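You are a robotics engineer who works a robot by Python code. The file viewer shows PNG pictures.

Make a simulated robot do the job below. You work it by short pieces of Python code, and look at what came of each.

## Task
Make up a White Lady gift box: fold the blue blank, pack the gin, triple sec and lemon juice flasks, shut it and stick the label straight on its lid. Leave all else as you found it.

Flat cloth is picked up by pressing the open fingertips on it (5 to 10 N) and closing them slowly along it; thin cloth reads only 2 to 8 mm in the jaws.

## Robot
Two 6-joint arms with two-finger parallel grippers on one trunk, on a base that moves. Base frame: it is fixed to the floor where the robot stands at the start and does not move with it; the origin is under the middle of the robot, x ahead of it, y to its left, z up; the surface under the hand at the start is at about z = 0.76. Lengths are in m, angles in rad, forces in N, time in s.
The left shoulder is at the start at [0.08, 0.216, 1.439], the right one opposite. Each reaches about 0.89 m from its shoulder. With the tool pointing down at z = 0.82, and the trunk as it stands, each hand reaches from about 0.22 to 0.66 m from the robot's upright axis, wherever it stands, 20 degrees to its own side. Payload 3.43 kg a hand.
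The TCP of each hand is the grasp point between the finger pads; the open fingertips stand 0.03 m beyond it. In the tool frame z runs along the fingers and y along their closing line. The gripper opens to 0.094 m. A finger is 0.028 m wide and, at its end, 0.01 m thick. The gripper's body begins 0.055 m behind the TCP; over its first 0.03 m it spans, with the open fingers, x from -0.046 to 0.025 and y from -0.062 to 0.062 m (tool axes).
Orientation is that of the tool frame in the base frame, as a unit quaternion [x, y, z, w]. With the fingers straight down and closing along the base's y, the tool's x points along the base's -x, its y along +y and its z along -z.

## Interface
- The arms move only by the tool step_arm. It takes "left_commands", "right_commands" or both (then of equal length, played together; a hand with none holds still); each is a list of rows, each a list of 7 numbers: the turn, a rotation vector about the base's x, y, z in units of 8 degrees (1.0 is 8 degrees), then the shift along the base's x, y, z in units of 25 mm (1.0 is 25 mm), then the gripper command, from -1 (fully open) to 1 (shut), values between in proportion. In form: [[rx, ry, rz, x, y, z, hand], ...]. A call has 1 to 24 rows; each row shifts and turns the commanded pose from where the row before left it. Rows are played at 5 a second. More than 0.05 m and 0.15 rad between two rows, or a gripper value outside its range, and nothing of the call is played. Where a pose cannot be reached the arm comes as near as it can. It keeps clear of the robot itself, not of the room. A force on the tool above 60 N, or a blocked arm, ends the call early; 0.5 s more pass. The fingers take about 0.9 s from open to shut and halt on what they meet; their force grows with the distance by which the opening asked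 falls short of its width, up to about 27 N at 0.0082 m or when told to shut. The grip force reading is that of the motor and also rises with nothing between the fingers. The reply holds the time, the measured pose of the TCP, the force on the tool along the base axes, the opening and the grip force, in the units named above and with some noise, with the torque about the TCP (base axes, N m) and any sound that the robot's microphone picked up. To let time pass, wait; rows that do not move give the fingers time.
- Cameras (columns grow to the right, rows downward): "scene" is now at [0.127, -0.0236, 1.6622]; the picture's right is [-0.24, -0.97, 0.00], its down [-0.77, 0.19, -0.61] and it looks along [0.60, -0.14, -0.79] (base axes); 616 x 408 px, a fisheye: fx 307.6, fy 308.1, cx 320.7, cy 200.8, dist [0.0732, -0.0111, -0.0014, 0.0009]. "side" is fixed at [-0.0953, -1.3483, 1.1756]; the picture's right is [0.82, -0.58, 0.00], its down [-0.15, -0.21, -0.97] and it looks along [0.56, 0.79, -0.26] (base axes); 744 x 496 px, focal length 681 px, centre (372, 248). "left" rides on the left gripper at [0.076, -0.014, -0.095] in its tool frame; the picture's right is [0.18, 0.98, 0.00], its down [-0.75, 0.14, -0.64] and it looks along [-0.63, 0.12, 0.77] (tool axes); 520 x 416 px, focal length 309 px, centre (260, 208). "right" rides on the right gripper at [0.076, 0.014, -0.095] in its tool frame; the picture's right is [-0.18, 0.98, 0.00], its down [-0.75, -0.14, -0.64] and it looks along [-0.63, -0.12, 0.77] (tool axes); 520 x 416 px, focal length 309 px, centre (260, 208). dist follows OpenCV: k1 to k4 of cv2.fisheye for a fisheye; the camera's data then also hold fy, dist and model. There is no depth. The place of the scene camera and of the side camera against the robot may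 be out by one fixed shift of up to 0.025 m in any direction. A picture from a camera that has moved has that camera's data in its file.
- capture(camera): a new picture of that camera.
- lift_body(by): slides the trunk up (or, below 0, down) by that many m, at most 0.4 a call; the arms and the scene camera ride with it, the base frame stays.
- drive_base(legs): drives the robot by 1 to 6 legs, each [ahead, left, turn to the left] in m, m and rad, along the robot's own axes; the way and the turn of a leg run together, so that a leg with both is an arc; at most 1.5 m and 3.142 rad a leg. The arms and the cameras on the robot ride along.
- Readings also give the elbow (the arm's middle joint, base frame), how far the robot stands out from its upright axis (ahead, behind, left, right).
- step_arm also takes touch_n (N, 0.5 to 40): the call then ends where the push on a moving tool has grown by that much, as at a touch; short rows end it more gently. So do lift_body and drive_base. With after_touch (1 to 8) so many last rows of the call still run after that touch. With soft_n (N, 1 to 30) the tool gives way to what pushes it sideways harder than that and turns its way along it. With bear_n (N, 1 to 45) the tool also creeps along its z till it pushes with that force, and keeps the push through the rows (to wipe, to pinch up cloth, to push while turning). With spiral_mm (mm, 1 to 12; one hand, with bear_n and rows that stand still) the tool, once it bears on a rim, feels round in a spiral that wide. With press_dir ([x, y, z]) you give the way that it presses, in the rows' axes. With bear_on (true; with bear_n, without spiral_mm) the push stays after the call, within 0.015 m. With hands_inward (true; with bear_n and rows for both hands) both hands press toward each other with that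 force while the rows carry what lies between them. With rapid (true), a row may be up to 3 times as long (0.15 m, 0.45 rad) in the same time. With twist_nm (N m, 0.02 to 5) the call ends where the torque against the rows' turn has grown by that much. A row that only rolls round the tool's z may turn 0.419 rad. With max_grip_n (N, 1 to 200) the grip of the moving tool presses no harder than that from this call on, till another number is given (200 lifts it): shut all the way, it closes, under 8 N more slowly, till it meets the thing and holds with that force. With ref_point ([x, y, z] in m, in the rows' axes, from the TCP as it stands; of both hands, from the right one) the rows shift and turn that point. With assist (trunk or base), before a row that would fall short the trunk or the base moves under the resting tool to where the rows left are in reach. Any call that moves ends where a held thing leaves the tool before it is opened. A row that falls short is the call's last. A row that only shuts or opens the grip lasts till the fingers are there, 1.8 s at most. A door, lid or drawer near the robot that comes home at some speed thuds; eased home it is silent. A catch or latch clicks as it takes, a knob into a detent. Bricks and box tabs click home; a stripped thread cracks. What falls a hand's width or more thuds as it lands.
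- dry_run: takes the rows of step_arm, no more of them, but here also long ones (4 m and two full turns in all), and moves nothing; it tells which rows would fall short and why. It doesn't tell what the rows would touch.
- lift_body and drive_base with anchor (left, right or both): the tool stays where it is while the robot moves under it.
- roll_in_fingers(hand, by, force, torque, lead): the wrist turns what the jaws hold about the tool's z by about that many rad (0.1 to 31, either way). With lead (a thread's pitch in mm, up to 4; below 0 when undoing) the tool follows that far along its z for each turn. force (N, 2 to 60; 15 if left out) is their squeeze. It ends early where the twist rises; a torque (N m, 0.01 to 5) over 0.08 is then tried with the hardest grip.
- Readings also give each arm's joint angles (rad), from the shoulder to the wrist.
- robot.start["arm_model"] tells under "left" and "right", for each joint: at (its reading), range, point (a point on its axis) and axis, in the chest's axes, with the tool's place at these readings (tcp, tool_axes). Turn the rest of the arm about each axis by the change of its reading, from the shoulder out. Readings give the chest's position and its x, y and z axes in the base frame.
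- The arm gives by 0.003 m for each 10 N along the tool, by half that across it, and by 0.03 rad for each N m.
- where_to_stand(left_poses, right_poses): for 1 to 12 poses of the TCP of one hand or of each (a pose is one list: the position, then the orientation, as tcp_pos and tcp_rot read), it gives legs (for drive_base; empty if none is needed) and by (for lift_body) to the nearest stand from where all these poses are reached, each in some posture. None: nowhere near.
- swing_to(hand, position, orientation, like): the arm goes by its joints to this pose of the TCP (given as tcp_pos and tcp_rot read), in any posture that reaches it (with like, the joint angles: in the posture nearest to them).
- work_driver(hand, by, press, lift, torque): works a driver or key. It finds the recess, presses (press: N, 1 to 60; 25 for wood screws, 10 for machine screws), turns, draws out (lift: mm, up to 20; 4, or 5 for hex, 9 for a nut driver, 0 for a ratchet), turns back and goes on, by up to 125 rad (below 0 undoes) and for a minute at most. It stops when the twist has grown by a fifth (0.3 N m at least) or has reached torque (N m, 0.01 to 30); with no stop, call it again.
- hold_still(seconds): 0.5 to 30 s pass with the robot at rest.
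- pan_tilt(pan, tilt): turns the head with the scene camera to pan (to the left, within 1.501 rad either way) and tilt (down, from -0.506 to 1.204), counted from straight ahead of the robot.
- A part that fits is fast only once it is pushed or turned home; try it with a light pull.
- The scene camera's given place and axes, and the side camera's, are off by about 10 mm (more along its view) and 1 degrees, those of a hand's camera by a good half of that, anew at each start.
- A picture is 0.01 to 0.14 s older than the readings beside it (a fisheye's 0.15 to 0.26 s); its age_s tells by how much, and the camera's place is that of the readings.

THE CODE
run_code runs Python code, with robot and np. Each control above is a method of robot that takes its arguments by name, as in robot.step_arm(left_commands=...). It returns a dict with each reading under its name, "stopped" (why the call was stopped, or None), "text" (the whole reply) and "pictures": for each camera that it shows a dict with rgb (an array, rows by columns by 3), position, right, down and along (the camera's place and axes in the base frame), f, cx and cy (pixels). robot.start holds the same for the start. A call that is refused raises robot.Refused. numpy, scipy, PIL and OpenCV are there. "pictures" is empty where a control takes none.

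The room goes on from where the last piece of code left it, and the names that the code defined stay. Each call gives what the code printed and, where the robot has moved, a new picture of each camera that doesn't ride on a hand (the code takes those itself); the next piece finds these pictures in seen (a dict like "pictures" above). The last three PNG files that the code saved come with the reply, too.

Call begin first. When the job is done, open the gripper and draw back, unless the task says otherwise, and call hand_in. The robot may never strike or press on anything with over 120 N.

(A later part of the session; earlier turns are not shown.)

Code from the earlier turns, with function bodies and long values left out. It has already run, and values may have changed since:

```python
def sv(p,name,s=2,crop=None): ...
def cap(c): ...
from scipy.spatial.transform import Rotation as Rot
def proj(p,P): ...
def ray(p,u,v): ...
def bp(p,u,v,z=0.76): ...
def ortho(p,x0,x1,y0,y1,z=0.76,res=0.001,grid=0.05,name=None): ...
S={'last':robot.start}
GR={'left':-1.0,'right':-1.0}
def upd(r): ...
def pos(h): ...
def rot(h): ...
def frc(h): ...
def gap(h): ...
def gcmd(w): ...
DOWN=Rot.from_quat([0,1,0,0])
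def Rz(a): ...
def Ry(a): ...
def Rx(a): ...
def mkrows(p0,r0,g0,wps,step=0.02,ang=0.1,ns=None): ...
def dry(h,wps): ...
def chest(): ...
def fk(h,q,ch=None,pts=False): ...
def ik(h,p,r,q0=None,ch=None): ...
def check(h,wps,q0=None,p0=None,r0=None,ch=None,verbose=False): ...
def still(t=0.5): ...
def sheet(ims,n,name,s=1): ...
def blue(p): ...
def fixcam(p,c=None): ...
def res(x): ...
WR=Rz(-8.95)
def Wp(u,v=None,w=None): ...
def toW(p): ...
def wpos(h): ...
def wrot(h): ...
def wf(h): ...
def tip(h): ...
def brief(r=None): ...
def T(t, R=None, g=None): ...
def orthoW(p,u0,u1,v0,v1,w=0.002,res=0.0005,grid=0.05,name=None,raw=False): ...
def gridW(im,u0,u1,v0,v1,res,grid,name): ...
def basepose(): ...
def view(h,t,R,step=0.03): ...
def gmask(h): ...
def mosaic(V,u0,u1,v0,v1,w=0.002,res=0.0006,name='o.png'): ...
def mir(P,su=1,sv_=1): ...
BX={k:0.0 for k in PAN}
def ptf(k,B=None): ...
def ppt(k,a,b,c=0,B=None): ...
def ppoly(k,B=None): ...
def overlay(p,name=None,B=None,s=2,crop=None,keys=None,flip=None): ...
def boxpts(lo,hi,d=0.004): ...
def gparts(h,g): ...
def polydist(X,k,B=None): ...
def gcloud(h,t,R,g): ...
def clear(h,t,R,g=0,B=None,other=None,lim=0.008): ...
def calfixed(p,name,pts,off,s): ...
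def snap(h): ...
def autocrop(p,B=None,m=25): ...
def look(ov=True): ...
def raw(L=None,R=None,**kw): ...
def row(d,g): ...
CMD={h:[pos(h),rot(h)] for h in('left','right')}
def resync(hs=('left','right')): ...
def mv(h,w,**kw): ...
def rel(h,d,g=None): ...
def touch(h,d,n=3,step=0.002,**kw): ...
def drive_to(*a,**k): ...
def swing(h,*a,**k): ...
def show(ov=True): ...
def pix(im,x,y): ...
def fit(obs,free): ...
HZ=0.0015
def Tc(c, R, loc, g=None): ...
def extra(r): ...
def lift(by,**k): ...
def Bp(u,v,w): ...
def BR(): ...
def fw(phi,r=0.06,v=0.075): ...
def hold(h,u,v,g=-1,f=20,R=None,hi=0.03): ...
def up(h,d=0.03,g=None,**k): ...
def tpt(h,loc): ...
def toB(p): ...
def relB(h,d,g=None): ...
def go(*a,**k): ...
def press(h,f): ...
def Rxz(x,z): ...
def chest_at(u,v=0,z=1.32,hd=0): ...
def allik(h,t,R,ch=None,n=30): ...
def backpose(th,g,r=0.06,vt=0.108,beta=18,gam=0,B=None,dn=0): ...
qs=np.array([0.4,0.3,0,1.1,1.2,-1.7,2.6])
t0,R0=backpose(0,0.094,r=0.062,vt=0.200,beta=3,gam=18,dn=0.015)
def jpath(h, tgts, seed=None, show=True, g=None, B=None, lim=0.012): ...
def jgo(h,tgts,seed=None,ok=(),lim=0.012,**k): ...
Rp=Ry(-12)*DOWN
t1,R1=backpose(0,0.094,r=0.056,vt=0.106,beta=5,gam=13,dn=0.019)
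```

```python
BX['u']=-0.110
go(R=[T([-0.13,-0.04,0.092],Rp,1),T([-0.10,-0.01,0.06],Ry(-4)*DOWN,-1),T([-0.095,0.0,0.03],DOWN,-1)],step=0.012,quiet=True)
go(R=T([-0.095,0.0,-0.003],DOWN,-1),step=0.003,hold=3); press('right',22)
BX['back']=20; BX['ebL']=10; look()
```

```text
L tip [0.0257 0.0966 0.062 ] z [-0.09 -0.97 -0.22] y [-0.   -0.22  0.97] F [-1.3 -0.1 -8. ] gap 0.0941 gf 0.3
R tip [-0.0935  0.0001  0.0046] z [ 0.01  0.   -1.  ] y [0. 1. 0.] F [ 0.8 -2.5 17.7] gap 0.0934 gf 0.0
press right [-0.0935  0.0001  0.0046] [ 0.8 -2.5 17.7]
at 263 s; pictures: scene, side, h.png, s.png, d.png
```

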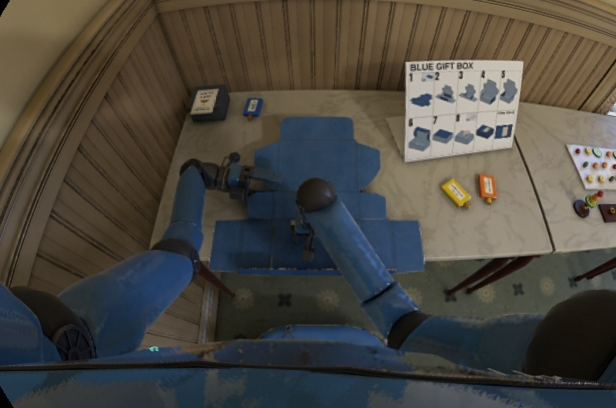

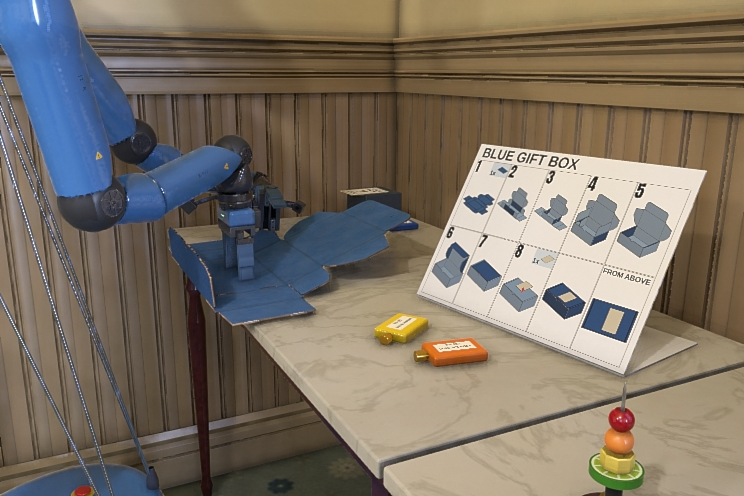

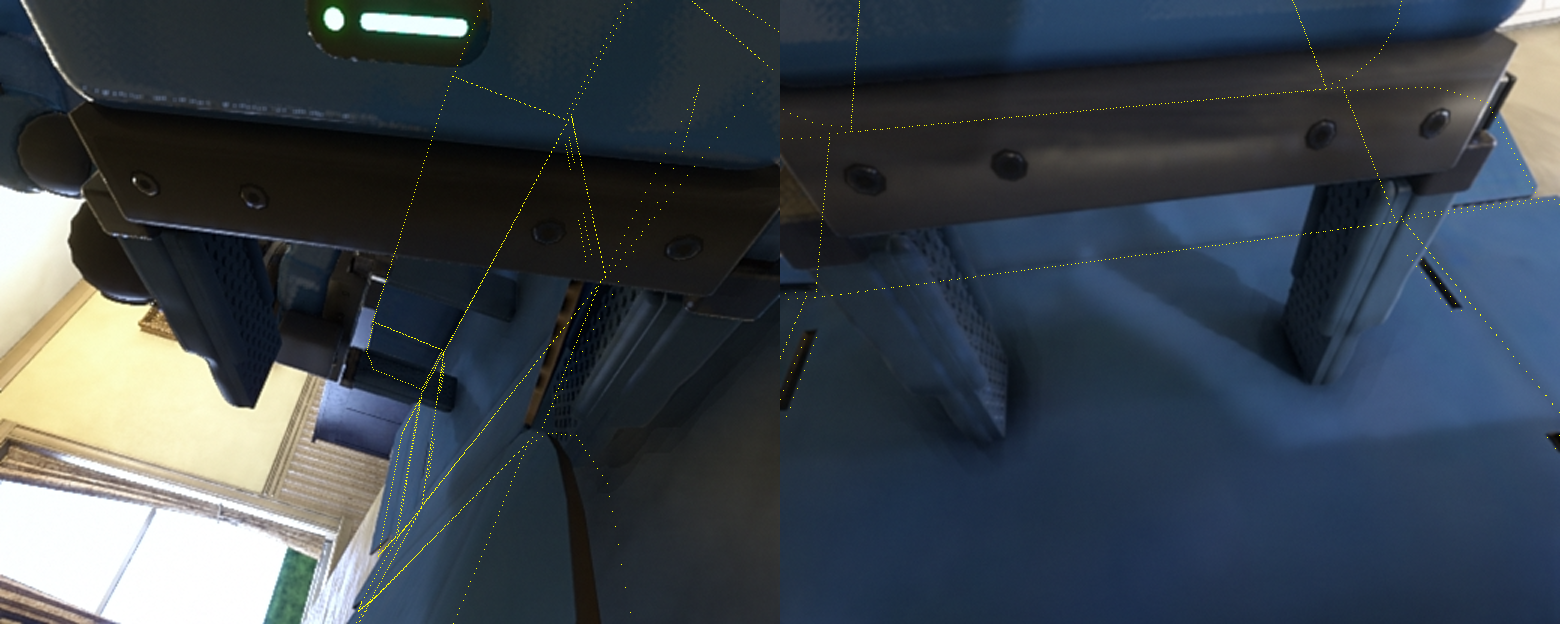

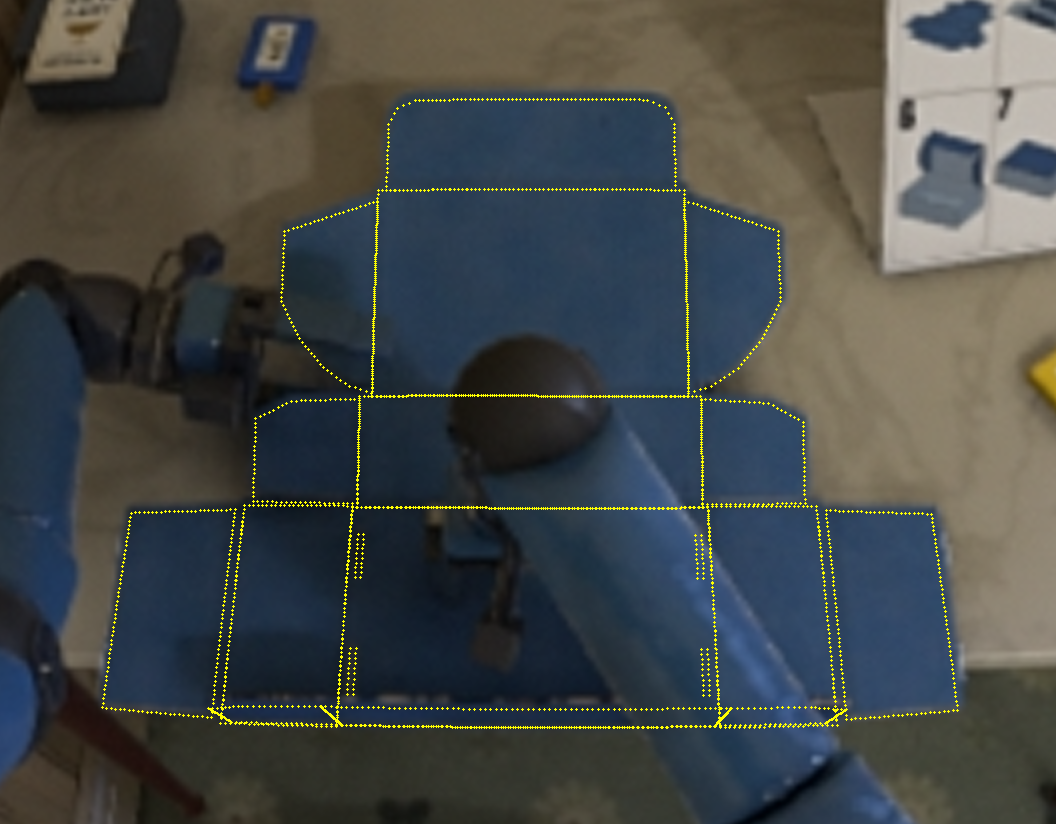

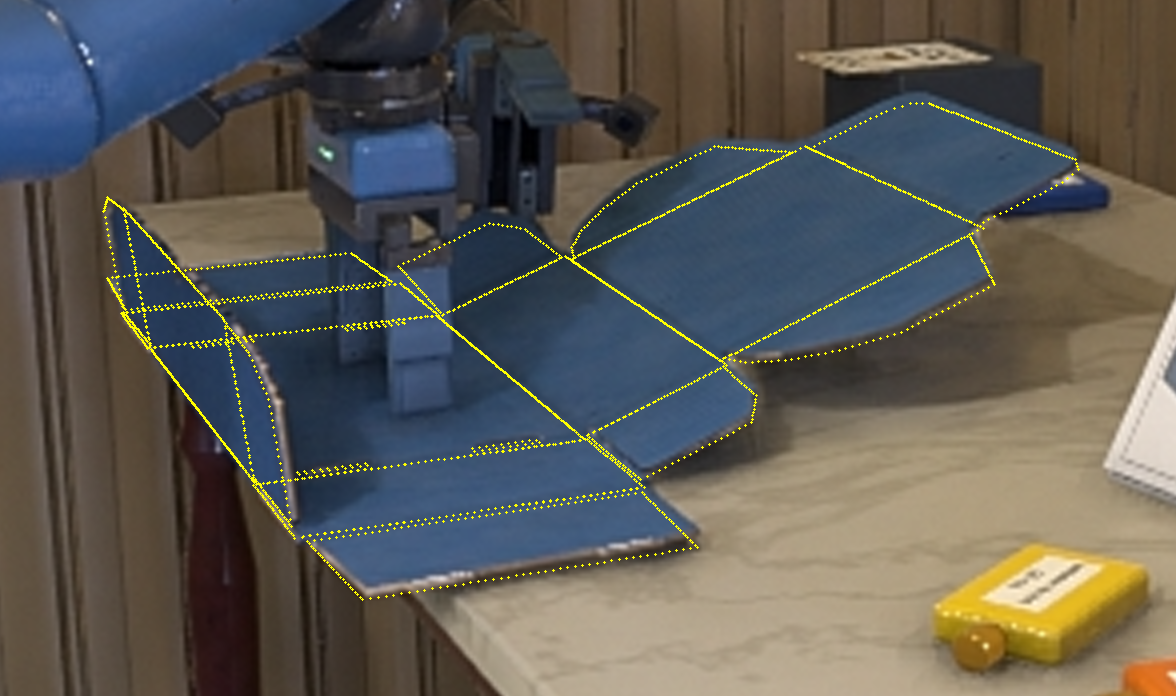

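```python
BX['u']=-0.108; BX['ebL']=0
press('right',28)
pl_=[(26,6,11,.057),(35,8,7,.058),(45,11,3,.059),(55,14,0,.06),(65,16,0,.06),(75,17,0,.06)]
for th,be,ga,r_ in pl_:
    t,R=backpose(th,0.094,r=r_,vt=0.107,beta=be,gam=ga); print(th,[c for c in clear('left',t,R,0.094,dict(BX,back=th),other=True,lim=0.008) if not c.startswith('f--')])
for i in (0,2,4):
    go(L=[T(*backpose(th,0.094,r=r_,vt=0.107,beta=be,gam=ga),-1) for th,be,ga,r_ in pl_[i:i+2]],step=0.005,ang=0.05,hold=3)
BX['back']=75; look()
```

```text
press right [-0.0923 -0.0005  0.003 ] [ 1.3 -4.8 25.3]
26 ['body-ebL 4']
35 ['body-ebL 4', 'OTHER 39']
45 ['body-ebL 4']
55 ['body-ebL 5']
65 ['body-ebL 5']
75 ['body-ebL 6']
L tip [-0.0106  0.1029  0.0721] z [-0.04 -0.98 -0.18] y [-0.57 -0.13  0.81] F [ 2.1  2.5 -4.2] gap 0.0941 gf 0.3
R tip [-0.0929 -0.0002  0.0029] z [ 0. -0. -1.] y [-0.  1. -0.] F [-0.7 -3.5 24.4] gap 0.0934 gf 0.0
L tip [-0.0349  0.1089  0.0767] z [-0.14 -0.97 -0.2 ] y [-0.82 -0.    0.57] F [ 2.   1.1 -2.6] gap 0.0941 gf 0.1
R tip [-0.0929 -0.0002  0.0029] z [ 0. -0. -1.] y [-0.  1. -0.] F [-0.2 -3.5 25. ] gap 0.0934 gf 0.1
L tip [-0.0594  0.11    0.072 ] z [-0.07 -0.96 -0.28] y [-0.97 -0.    0.26] F [ 3.5  0.1 -0.9] gap 0.0941 gf 0.6
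R tip [-0.093   0.0005  0.0029] z [ 0. -0. -1.] y [-0.  1. -0.] F [-0.3 -3.3 23.9] gap 0.0934 gf 0.0
at 272 s; pictures: scene, side, h.png, s.png, d.png
```

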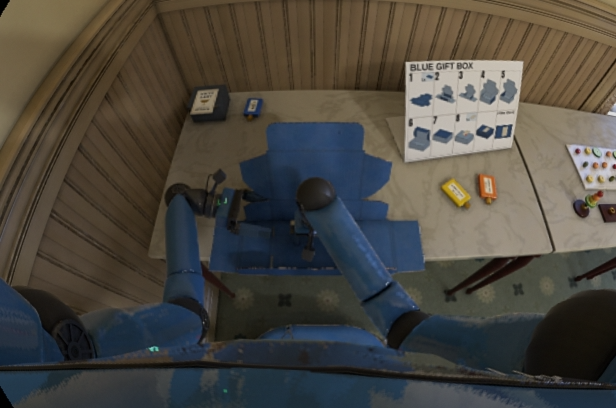

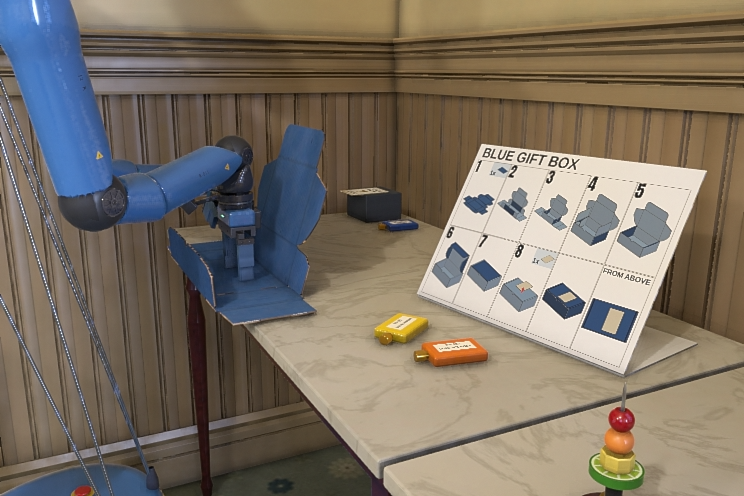

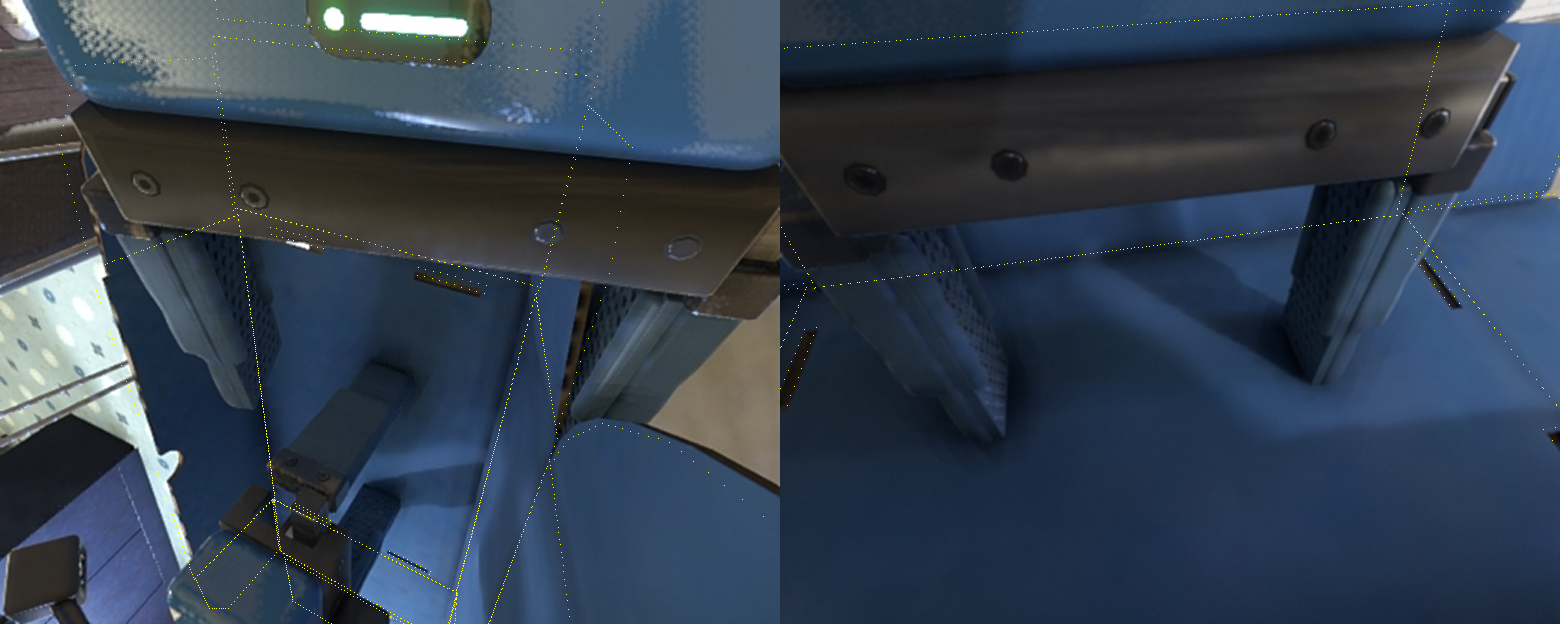

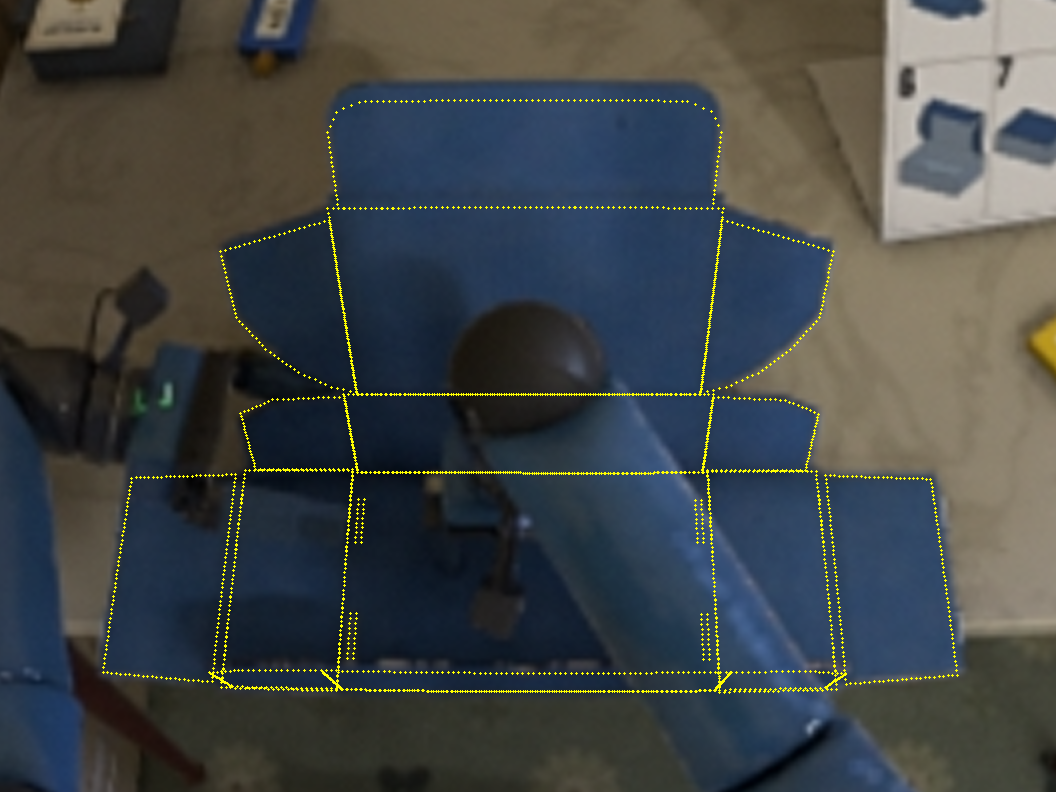

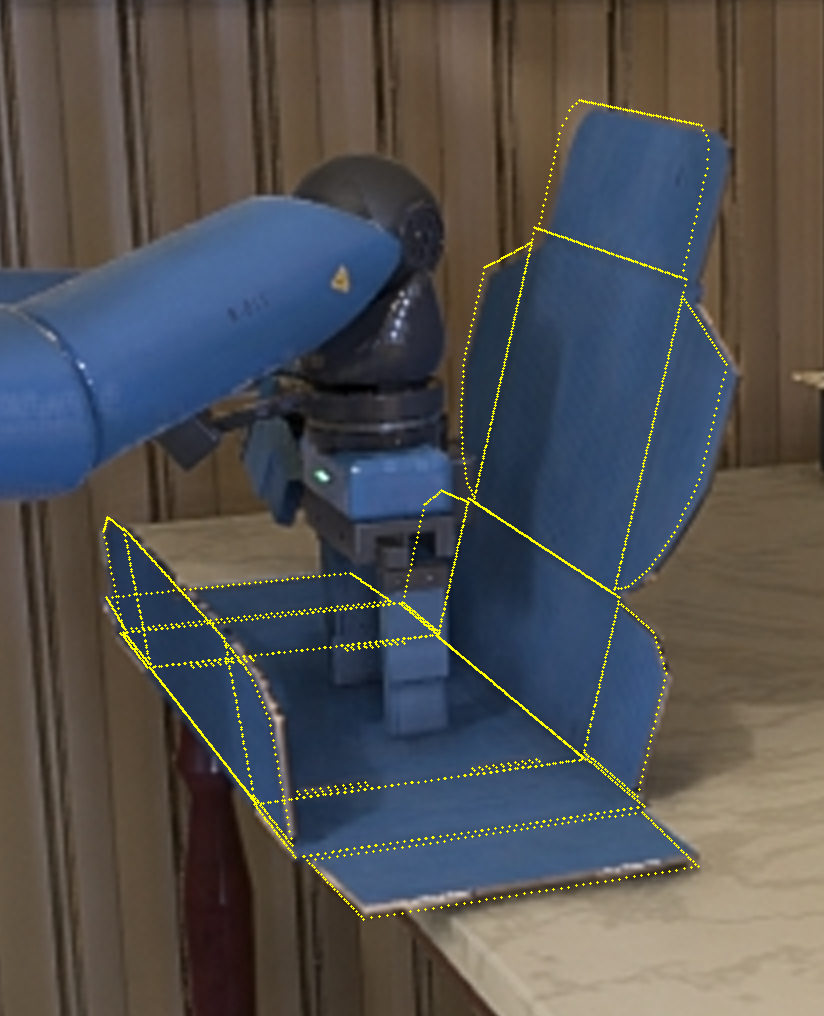

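```python
ws=[]
for g_ in np.linspace(0.094,0.003,14)[1:]:
    ws.append(T(*backpose(74,g_,r=0.061,vt=0.107,beta=17),gcmd(g_+0.002)))
go(L=ws,step=0.002,hold=2)
go(L=(None,None,1),hold=4)
print(clear('left',tip('left'),wrot('left'),0.003,dict(BX,back=74)))
go(R=rel('right',[0,0,0.03]),step=0.006,hold=2)
look()
```

```text
L tip [-0.0131  0.1081  0.0609] z [-0.08 -0.96 -0.28] y [-0.96 -0.    0.27] F [ 2.4 -0.2  0.5] gap 0.0063 gf 20.7
R tip [-0.093   0.0005  0.0029] z [ 0. -0. -1.] y [-0.  1. -0.] F [-0.3 -3.1 25.7] gap 0.0934 gf 0.1
L tip [-0.0131  0.1081  0.0609] z [-0.08 -0.96 -0.28] y [-0.96 -0.    0.27] F [ 2.8  0.4 -0.7] gap 0.0063 gf 20.8
R tip [-0.093   0.0005  0.0029] z [ 0. -0. -1.] y [-0.  1. -0.] F [-1.1 -2.8 23.8] gap 0.0934 gf 0.0
['f+-back 0', 'f+-lid 0', 'f+-ebL 0', 'f+-flL 1', 'f--back 3', 'f--lid 3', 'f--ebL 3', 'f--flL 3', 'body-ebL 5', 'cam-flL 6']
L tip [-0.0134  0.1079  0.0599] z [-0.08 -0.96 -0.28] y [-0.96 -0.    0.28] F [-0.3  0.2  1.2] gap 0.0064 gf 21.0
R tip [-0.0942  0.0008  0.0241] z [-0.  0. -1.] y [-0.  1.  0.] F [ 0.3 -0.2  0.7] gap 0.0935 gf 0.0
at 281 s; pictures: scene, side, h.png, s.png, d.png
```

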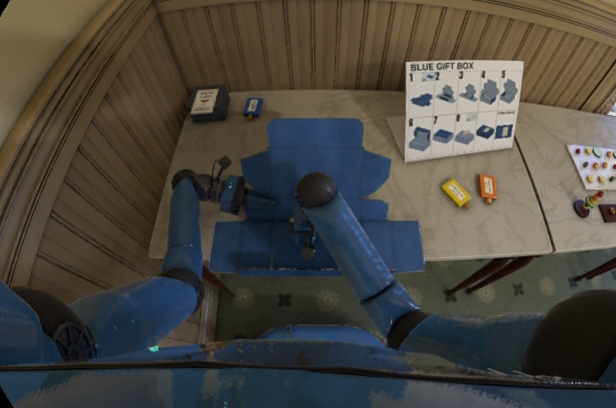

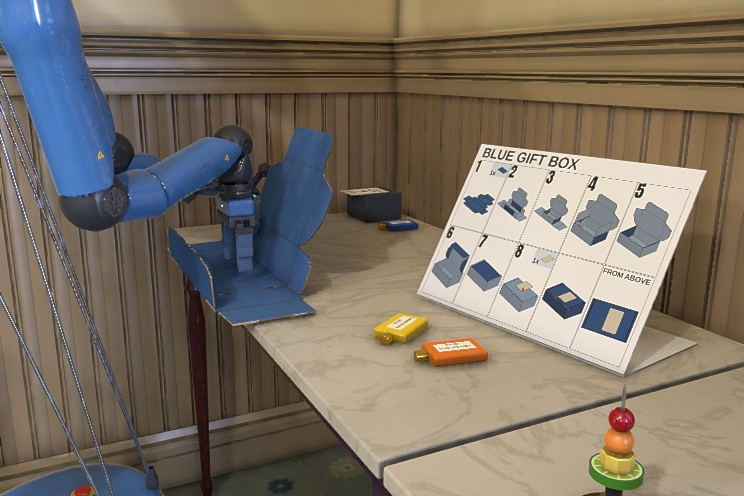

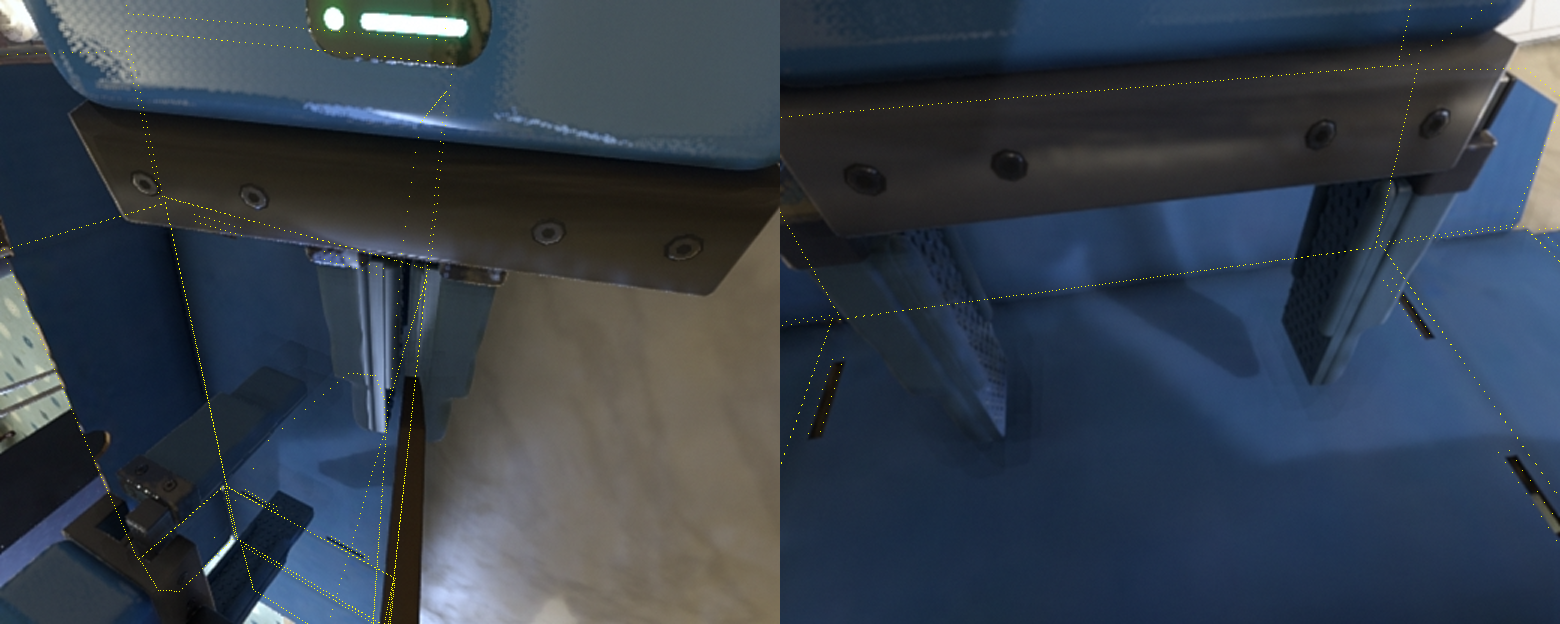

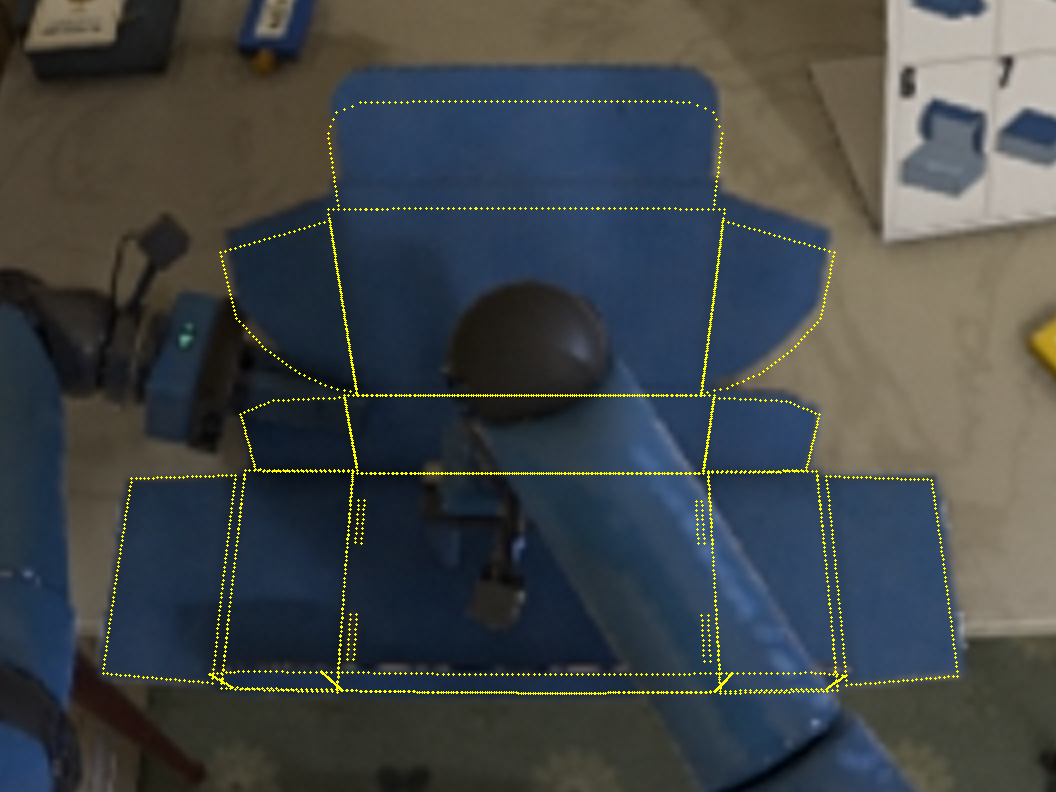

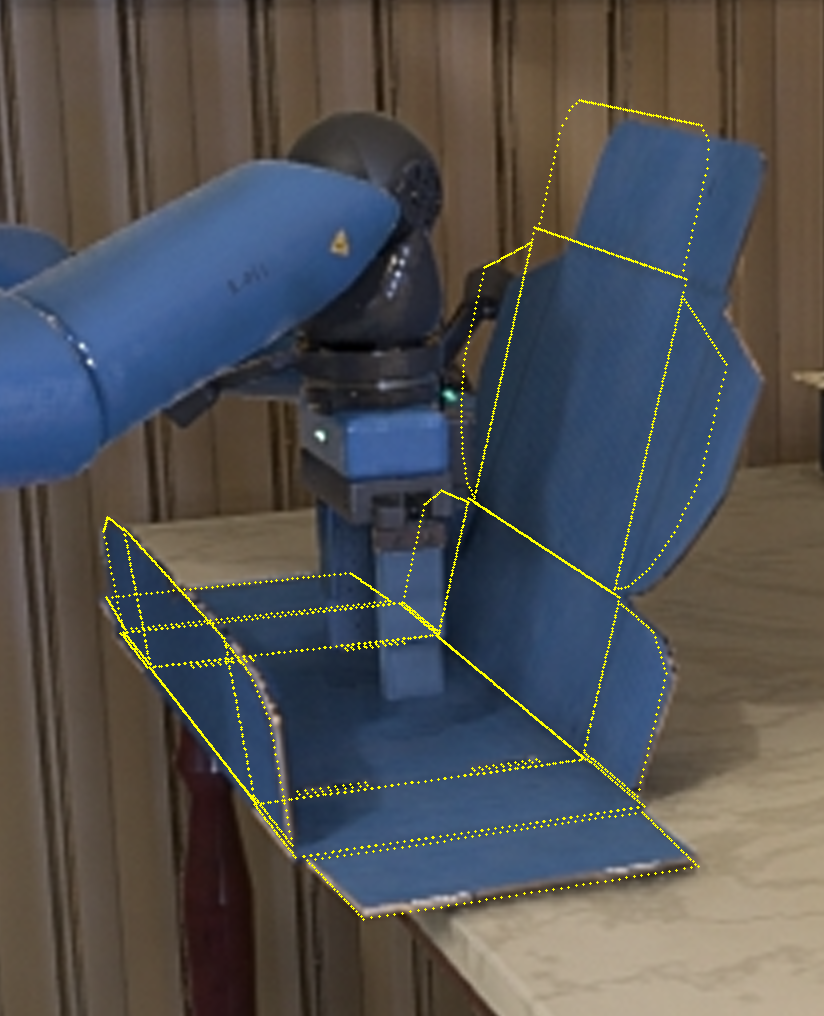

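```python
go(R=[T([-0.10,-0.20,0.03],DOWN,-1),T([-0.10,-0.31,0.06],Ry(-8)*DOWN,-1)],quiet=True)
def arc(h,c,ax,deg,n=None,g=None,start=None):
    # turn the commanded pose about the axis ax through c (work frame)
    p0,r0=start or CMD[h]; cw=Wp(c); a=WR.apply(np.asarray(ax,float)/np.linalg.norm(ax)); n=n or max(1,int(np.ceil(abs(deg)/5)))
    return [(cw+Rot.from_rotvec(a*np.radians(deg*k/n)).apply(p0-cw),Rot.from_rotvec(a*np.radians(deg*k/n))*r0,g) for k in range(1,n+1)]
hb=Bp(0.0765,0,HZ); ab=BR().apply([0,-1,0])
for d in (18,18):
    go(L=arc('left',hb,ab,d),step=0.005,ang=0.045,hold=3); print(S['last']['left_ft_torque'])
BX['back']=105; look()
```

```text
L tip [-0.0307  0.1091  0.0651] z [ 0.01 -0.96 -0.3 ] y [-1.   -0.   -0.03] F [0.3 0.4 8.4] gap 0.0065 gf 22.0
R tip [-0.1013 -0.3108  0.0587] z [ 0.14 -0.   -0.99] y [ 0.  1. -0.] F [-0.4  0.1 -0.3] gap 0.0935 gf 0.0
[0.0, 0.16, 0.1]
L tip [-0.0521  0.1085  0.0624] z [ 0.1  -0.96 -0.27] y [-0.94 -0.   -0.34] F [-2.2  1.3 11.3] gap 0.0065 gf 21.4
R tip [-0.1024 -0.3108  0.0601] z [ 0.14 -0.   -0.99] y [ 0.  1. -0.] F [-0.4  0.   0. ] gap 0.0935 gf 0.0
[0.04, 0.15, 0.08]
at 290 s; pictures: scene, side, h.png, s.png, d.png
```

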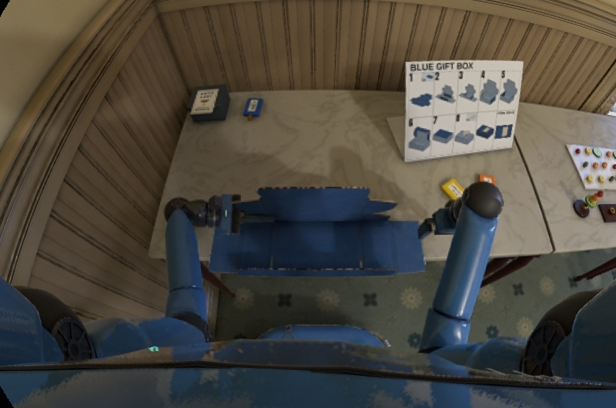

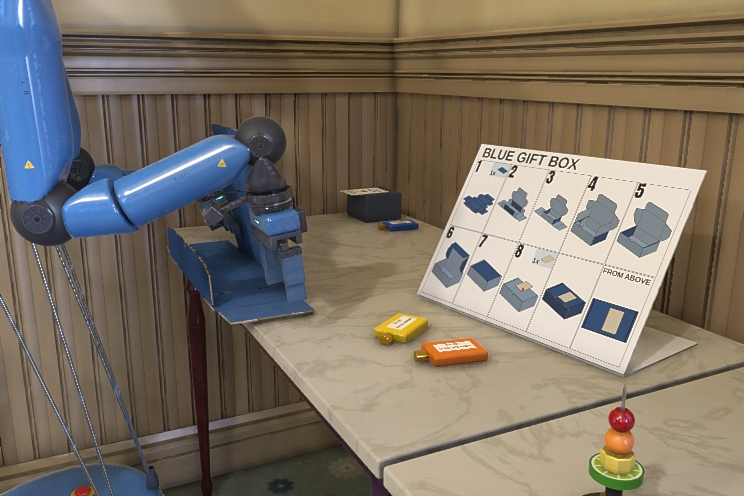

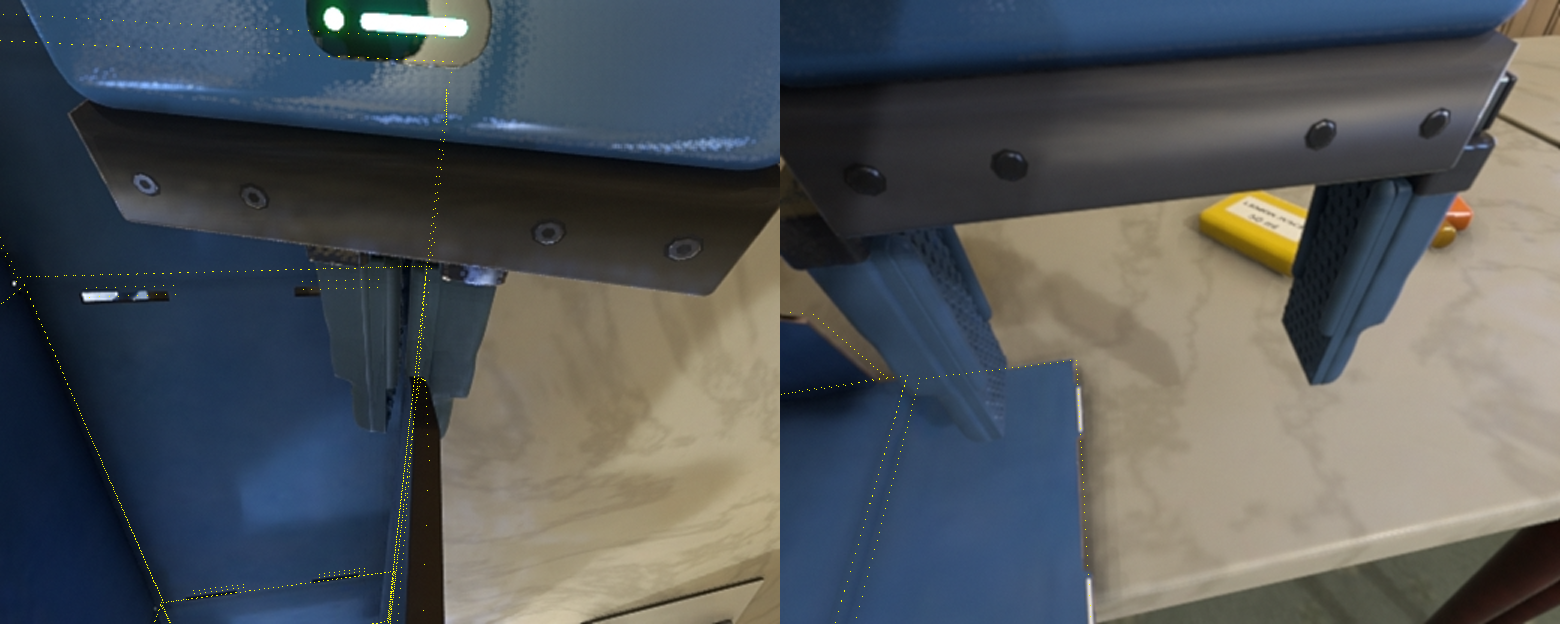

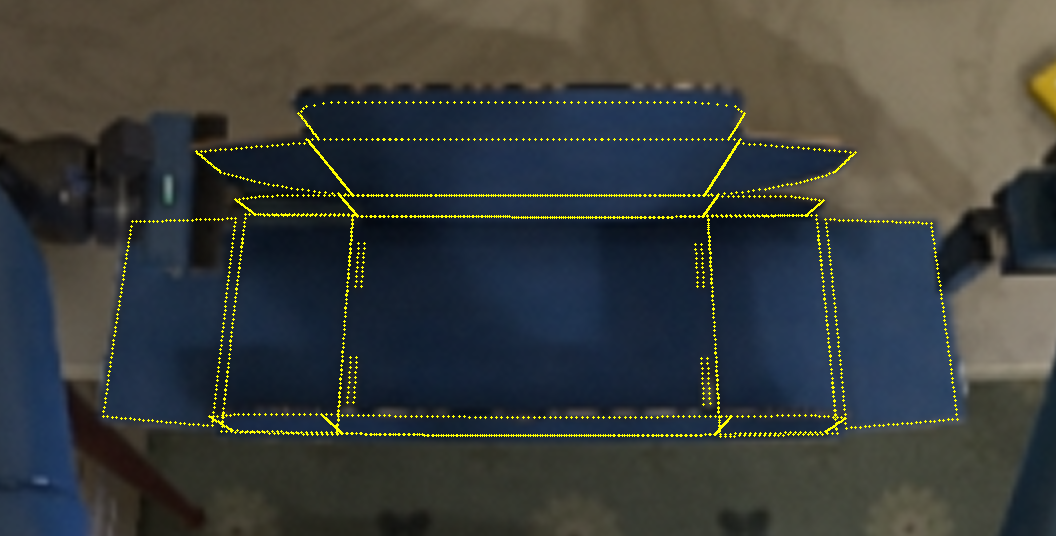

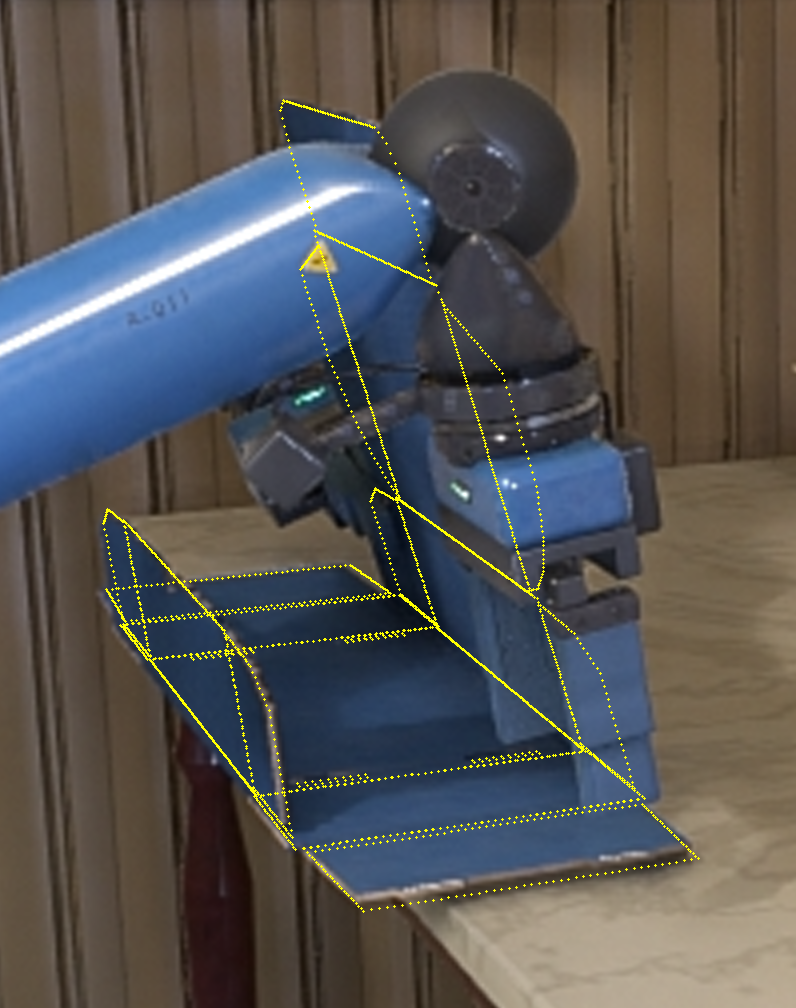

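```python
def wtip(w): 
    R=WR.inv()*w[1]; return toW(w[0])+R.apply([0,0,0.03]),R
hb=Bp(0.0765,0,0.003)
for w in arc('left',hb,ab,24,6,start=(pos('left'),rot('left'))):
    t,R=wtip(w); print(t,[c for c in clear('left',t,R,0.006,dict(BX,back=130),lim=0.012) if 'body' in c or 'wrist' in c])
go(L=rel('left',[0,0,0.0015]),hold=2)
for d in (8,7,6):
    go(L=arc('left',hb,ab,d),step=0.004,ang=0.035,hold=3); print(S['last']['left_ft_torque'])
    if wf('left')[2]>18: break
BX['back']=126; look()
```

```text
[-0.0562  0.1085  0.0609] ['body-ebL 8']
[-0.0602  0.1085  0.059 ] ['body-ebL 7']
[-0.064   0.1085  0.0569] ['body-ebL 6']
[-0.0677  0.1084  0.0545] ['body-ebL 6']
[-0.0712  0.1084  0.0519] ['body-ebL 6', 'body-sL 9', 'body-spL 9', 'body-inL 11', 'body-table 10']
[-0.0745  0.1084  0.049 ] ['body-ebL 6', 'body-sL 3', 'body-spL 4', 'body-inL 5', 'body-table 4']
L tip [-0.0518  0.1083  0.0626] z [ 0.1  -0.96 -0.27] y [-0.94 -0.01 -0.34] F [-1.7  2.6  7.9] gap 0.0065 gf 21.2
R tip [-0.1022 -0.3108  0.0601] z [ 0.14 -0.   -0.99] y [ 0.  1. -0.] F [-0.6 -0.5  0.8] gap 0.0935 gf 0.1
L tip [-0.0592  0.1081  0.0585] z [ 0.14 -0.96 -0.26] y [-0.88 -0.   -0.47] F [-2.7  0.2  8.3] gap 0.0065 gf 21.9
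R tip [-0.1023 -0.3109  0.0601] z [ 0.14 -0.   -0.99] y [ 0.  1. -0.] F [-0.6  0.1 -0.2] gap 0.0935 gf 0.0
[0.04, 0.17, 0.01]
L tip [-0.0675  0.1067  0.0551] z [ 0.17 -0.96 -0.24] y [-0.82 -0.   -0.58] F [-3.4 -0.4  9.1] gap 0.0065 gf 21.4
R tip [-0.1025 -0.3109  0.0601] z [ 0.14 -0.   -0.99] y [ 0.  1. -0.] F [ 0.5  0.3 -0.2] gap 0.0935 gf 0.0
[0.1, 0.12, -0.04]
L tip [-0.0717  0.1077  0.0513] z [ 0.19 -0.96 -0.22] y [-0.75  0.   -0.66] F [-5.  -0.2 10.8] gap 0.0064 gf 21.4
R tip [-0.1027 -0.311   0.0602] z [ 0.14 -0.   -0.99] y [ 0.  1. -0.] F [ 0.3  0.7 -0.2] gap 0.0935 gf 0.0
[0.37, 0.01, -0.03]
at 295 s; pictures: scene, side, h.png, s.png, d.png
```

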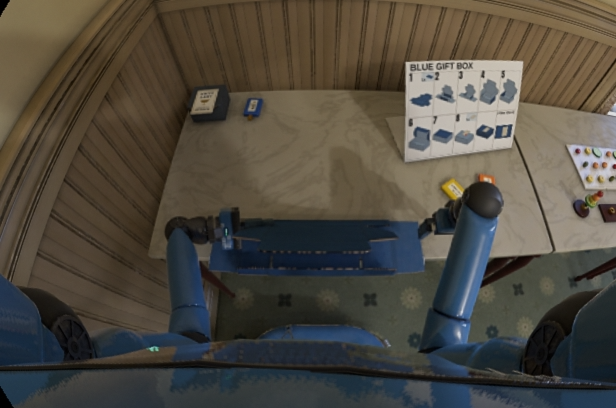

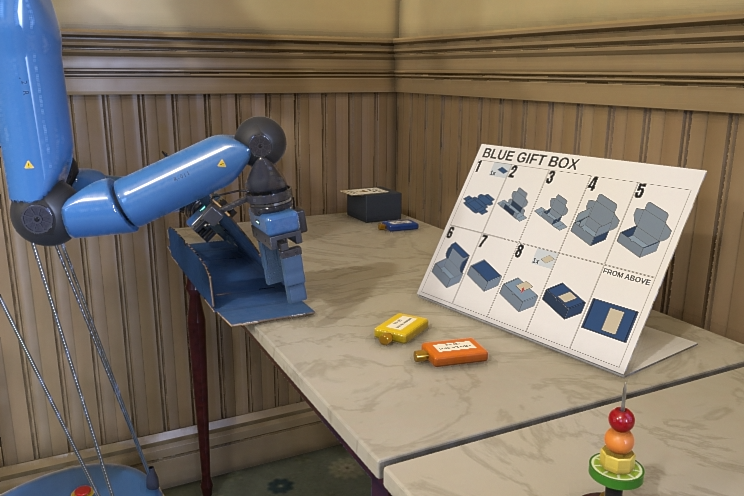

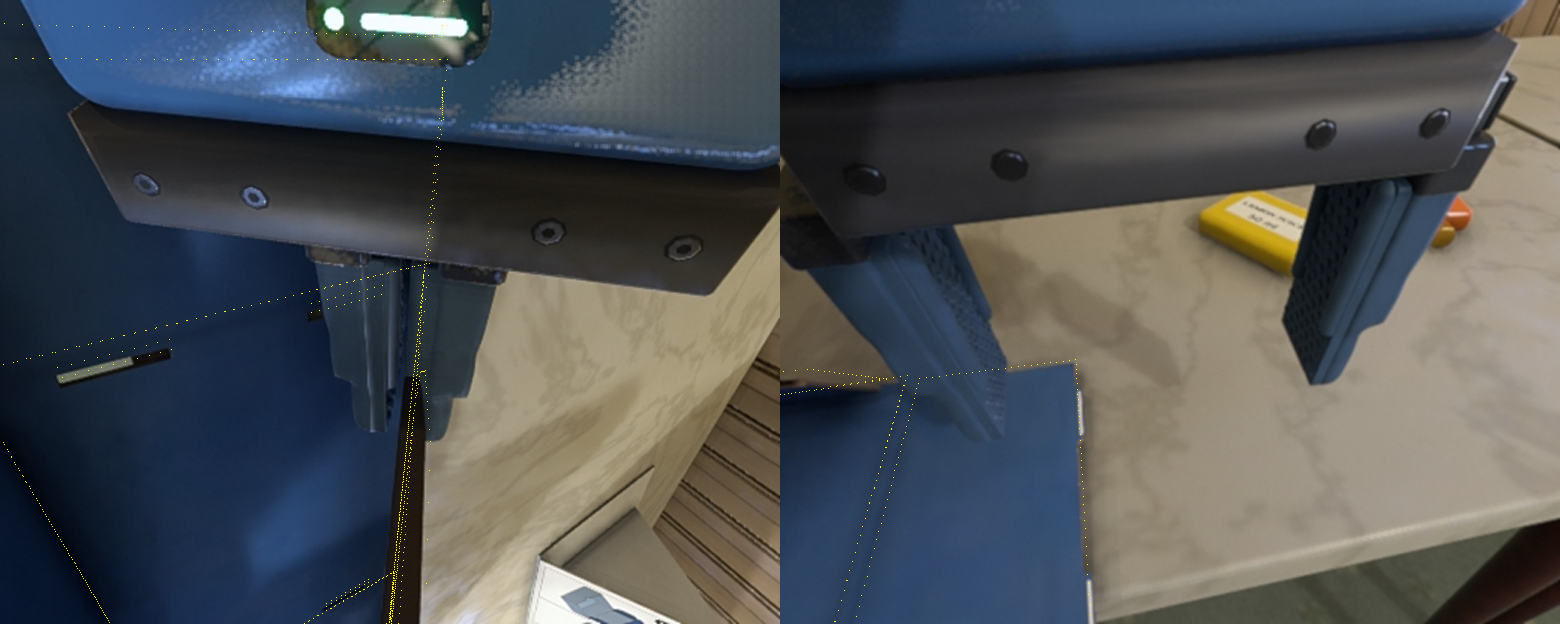

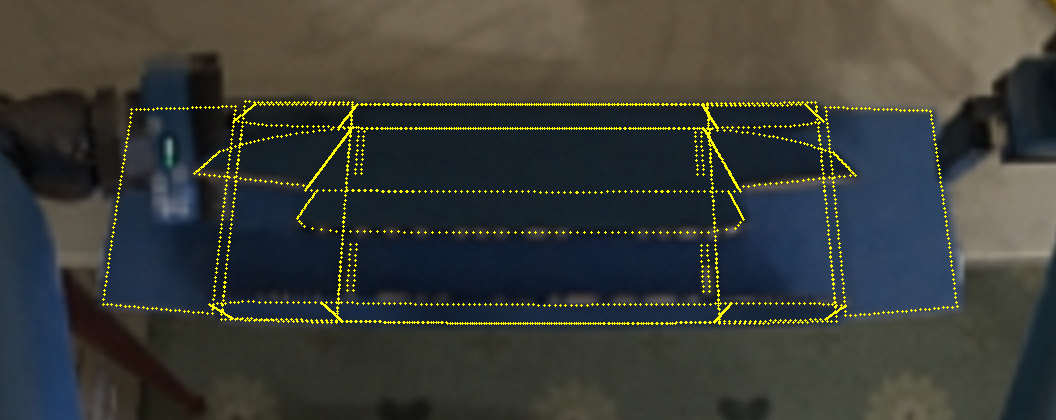

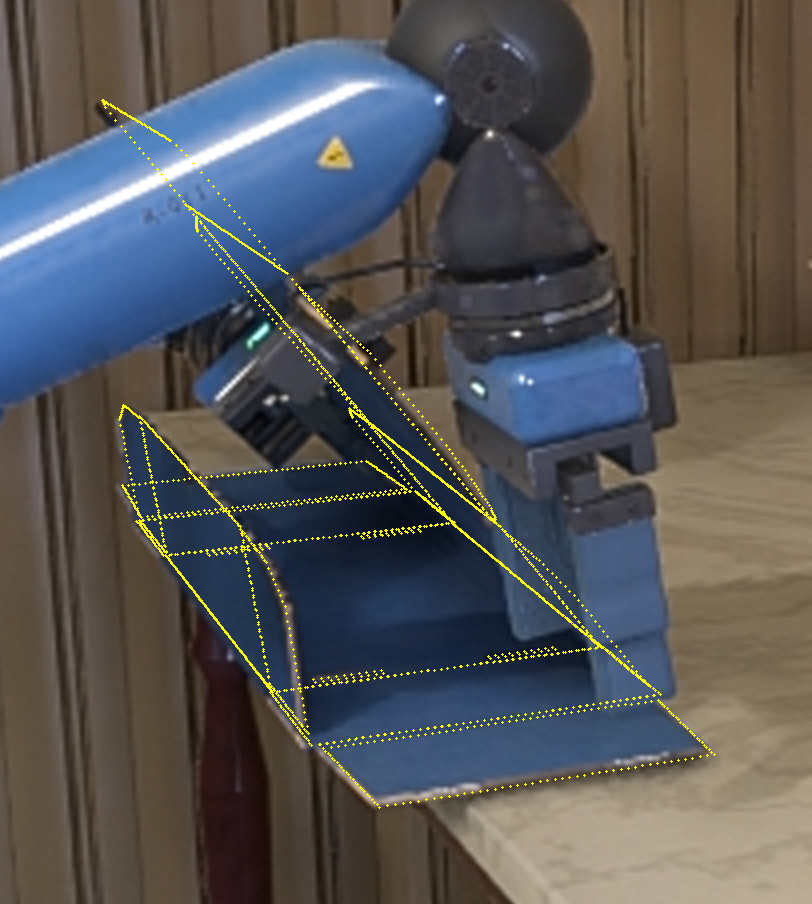

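```python
go(L=arc('left',hb,ab,-43),step=0.005,ang=0.045,hold=3); print(S['last']['left_ft_torque'])
go(L=(None,None,gcmd(0.04)),hold=5)
go(R=T([-0.10,-0.33,0.10],Ry(-30)*DOWN,-1),quiet=True); still(2)
BX['back']=86; look()
```

```text
L tip [-0.0272  0.1079  0.0632] z [-0.01 -0.95 -0.3 ] y [-1.    0.    0.04] F [ 0.1 -1.   1.6] gap 0.0063 gf 20.9
R tip [-0.1012 -0.3111  0.0587] z [ 0.14 -0.   -0.99] y [ 0.  1. -0.] F [-1.   0.4  0.2] gap 0.0935 gf 0.0
[0.09, 0.05, 0.0]
L tip [-0.027  0.108  0.063] z [-0.01 -0.95 -0.3 ] y [-1.    0.    0.04] F [0.3 0.4 0.5] gap 0.0403 gf 0.0
R tip [-0.1011 -0.3111  0.0586] z [ 0.14 -0.   -0.99] y [ 0.  1. -0.] F [0.5 0.1 1.4] gap 0.0935 gf 0.1
at 304 s; pictures: scene, side, h.png, s.png, d.png
```

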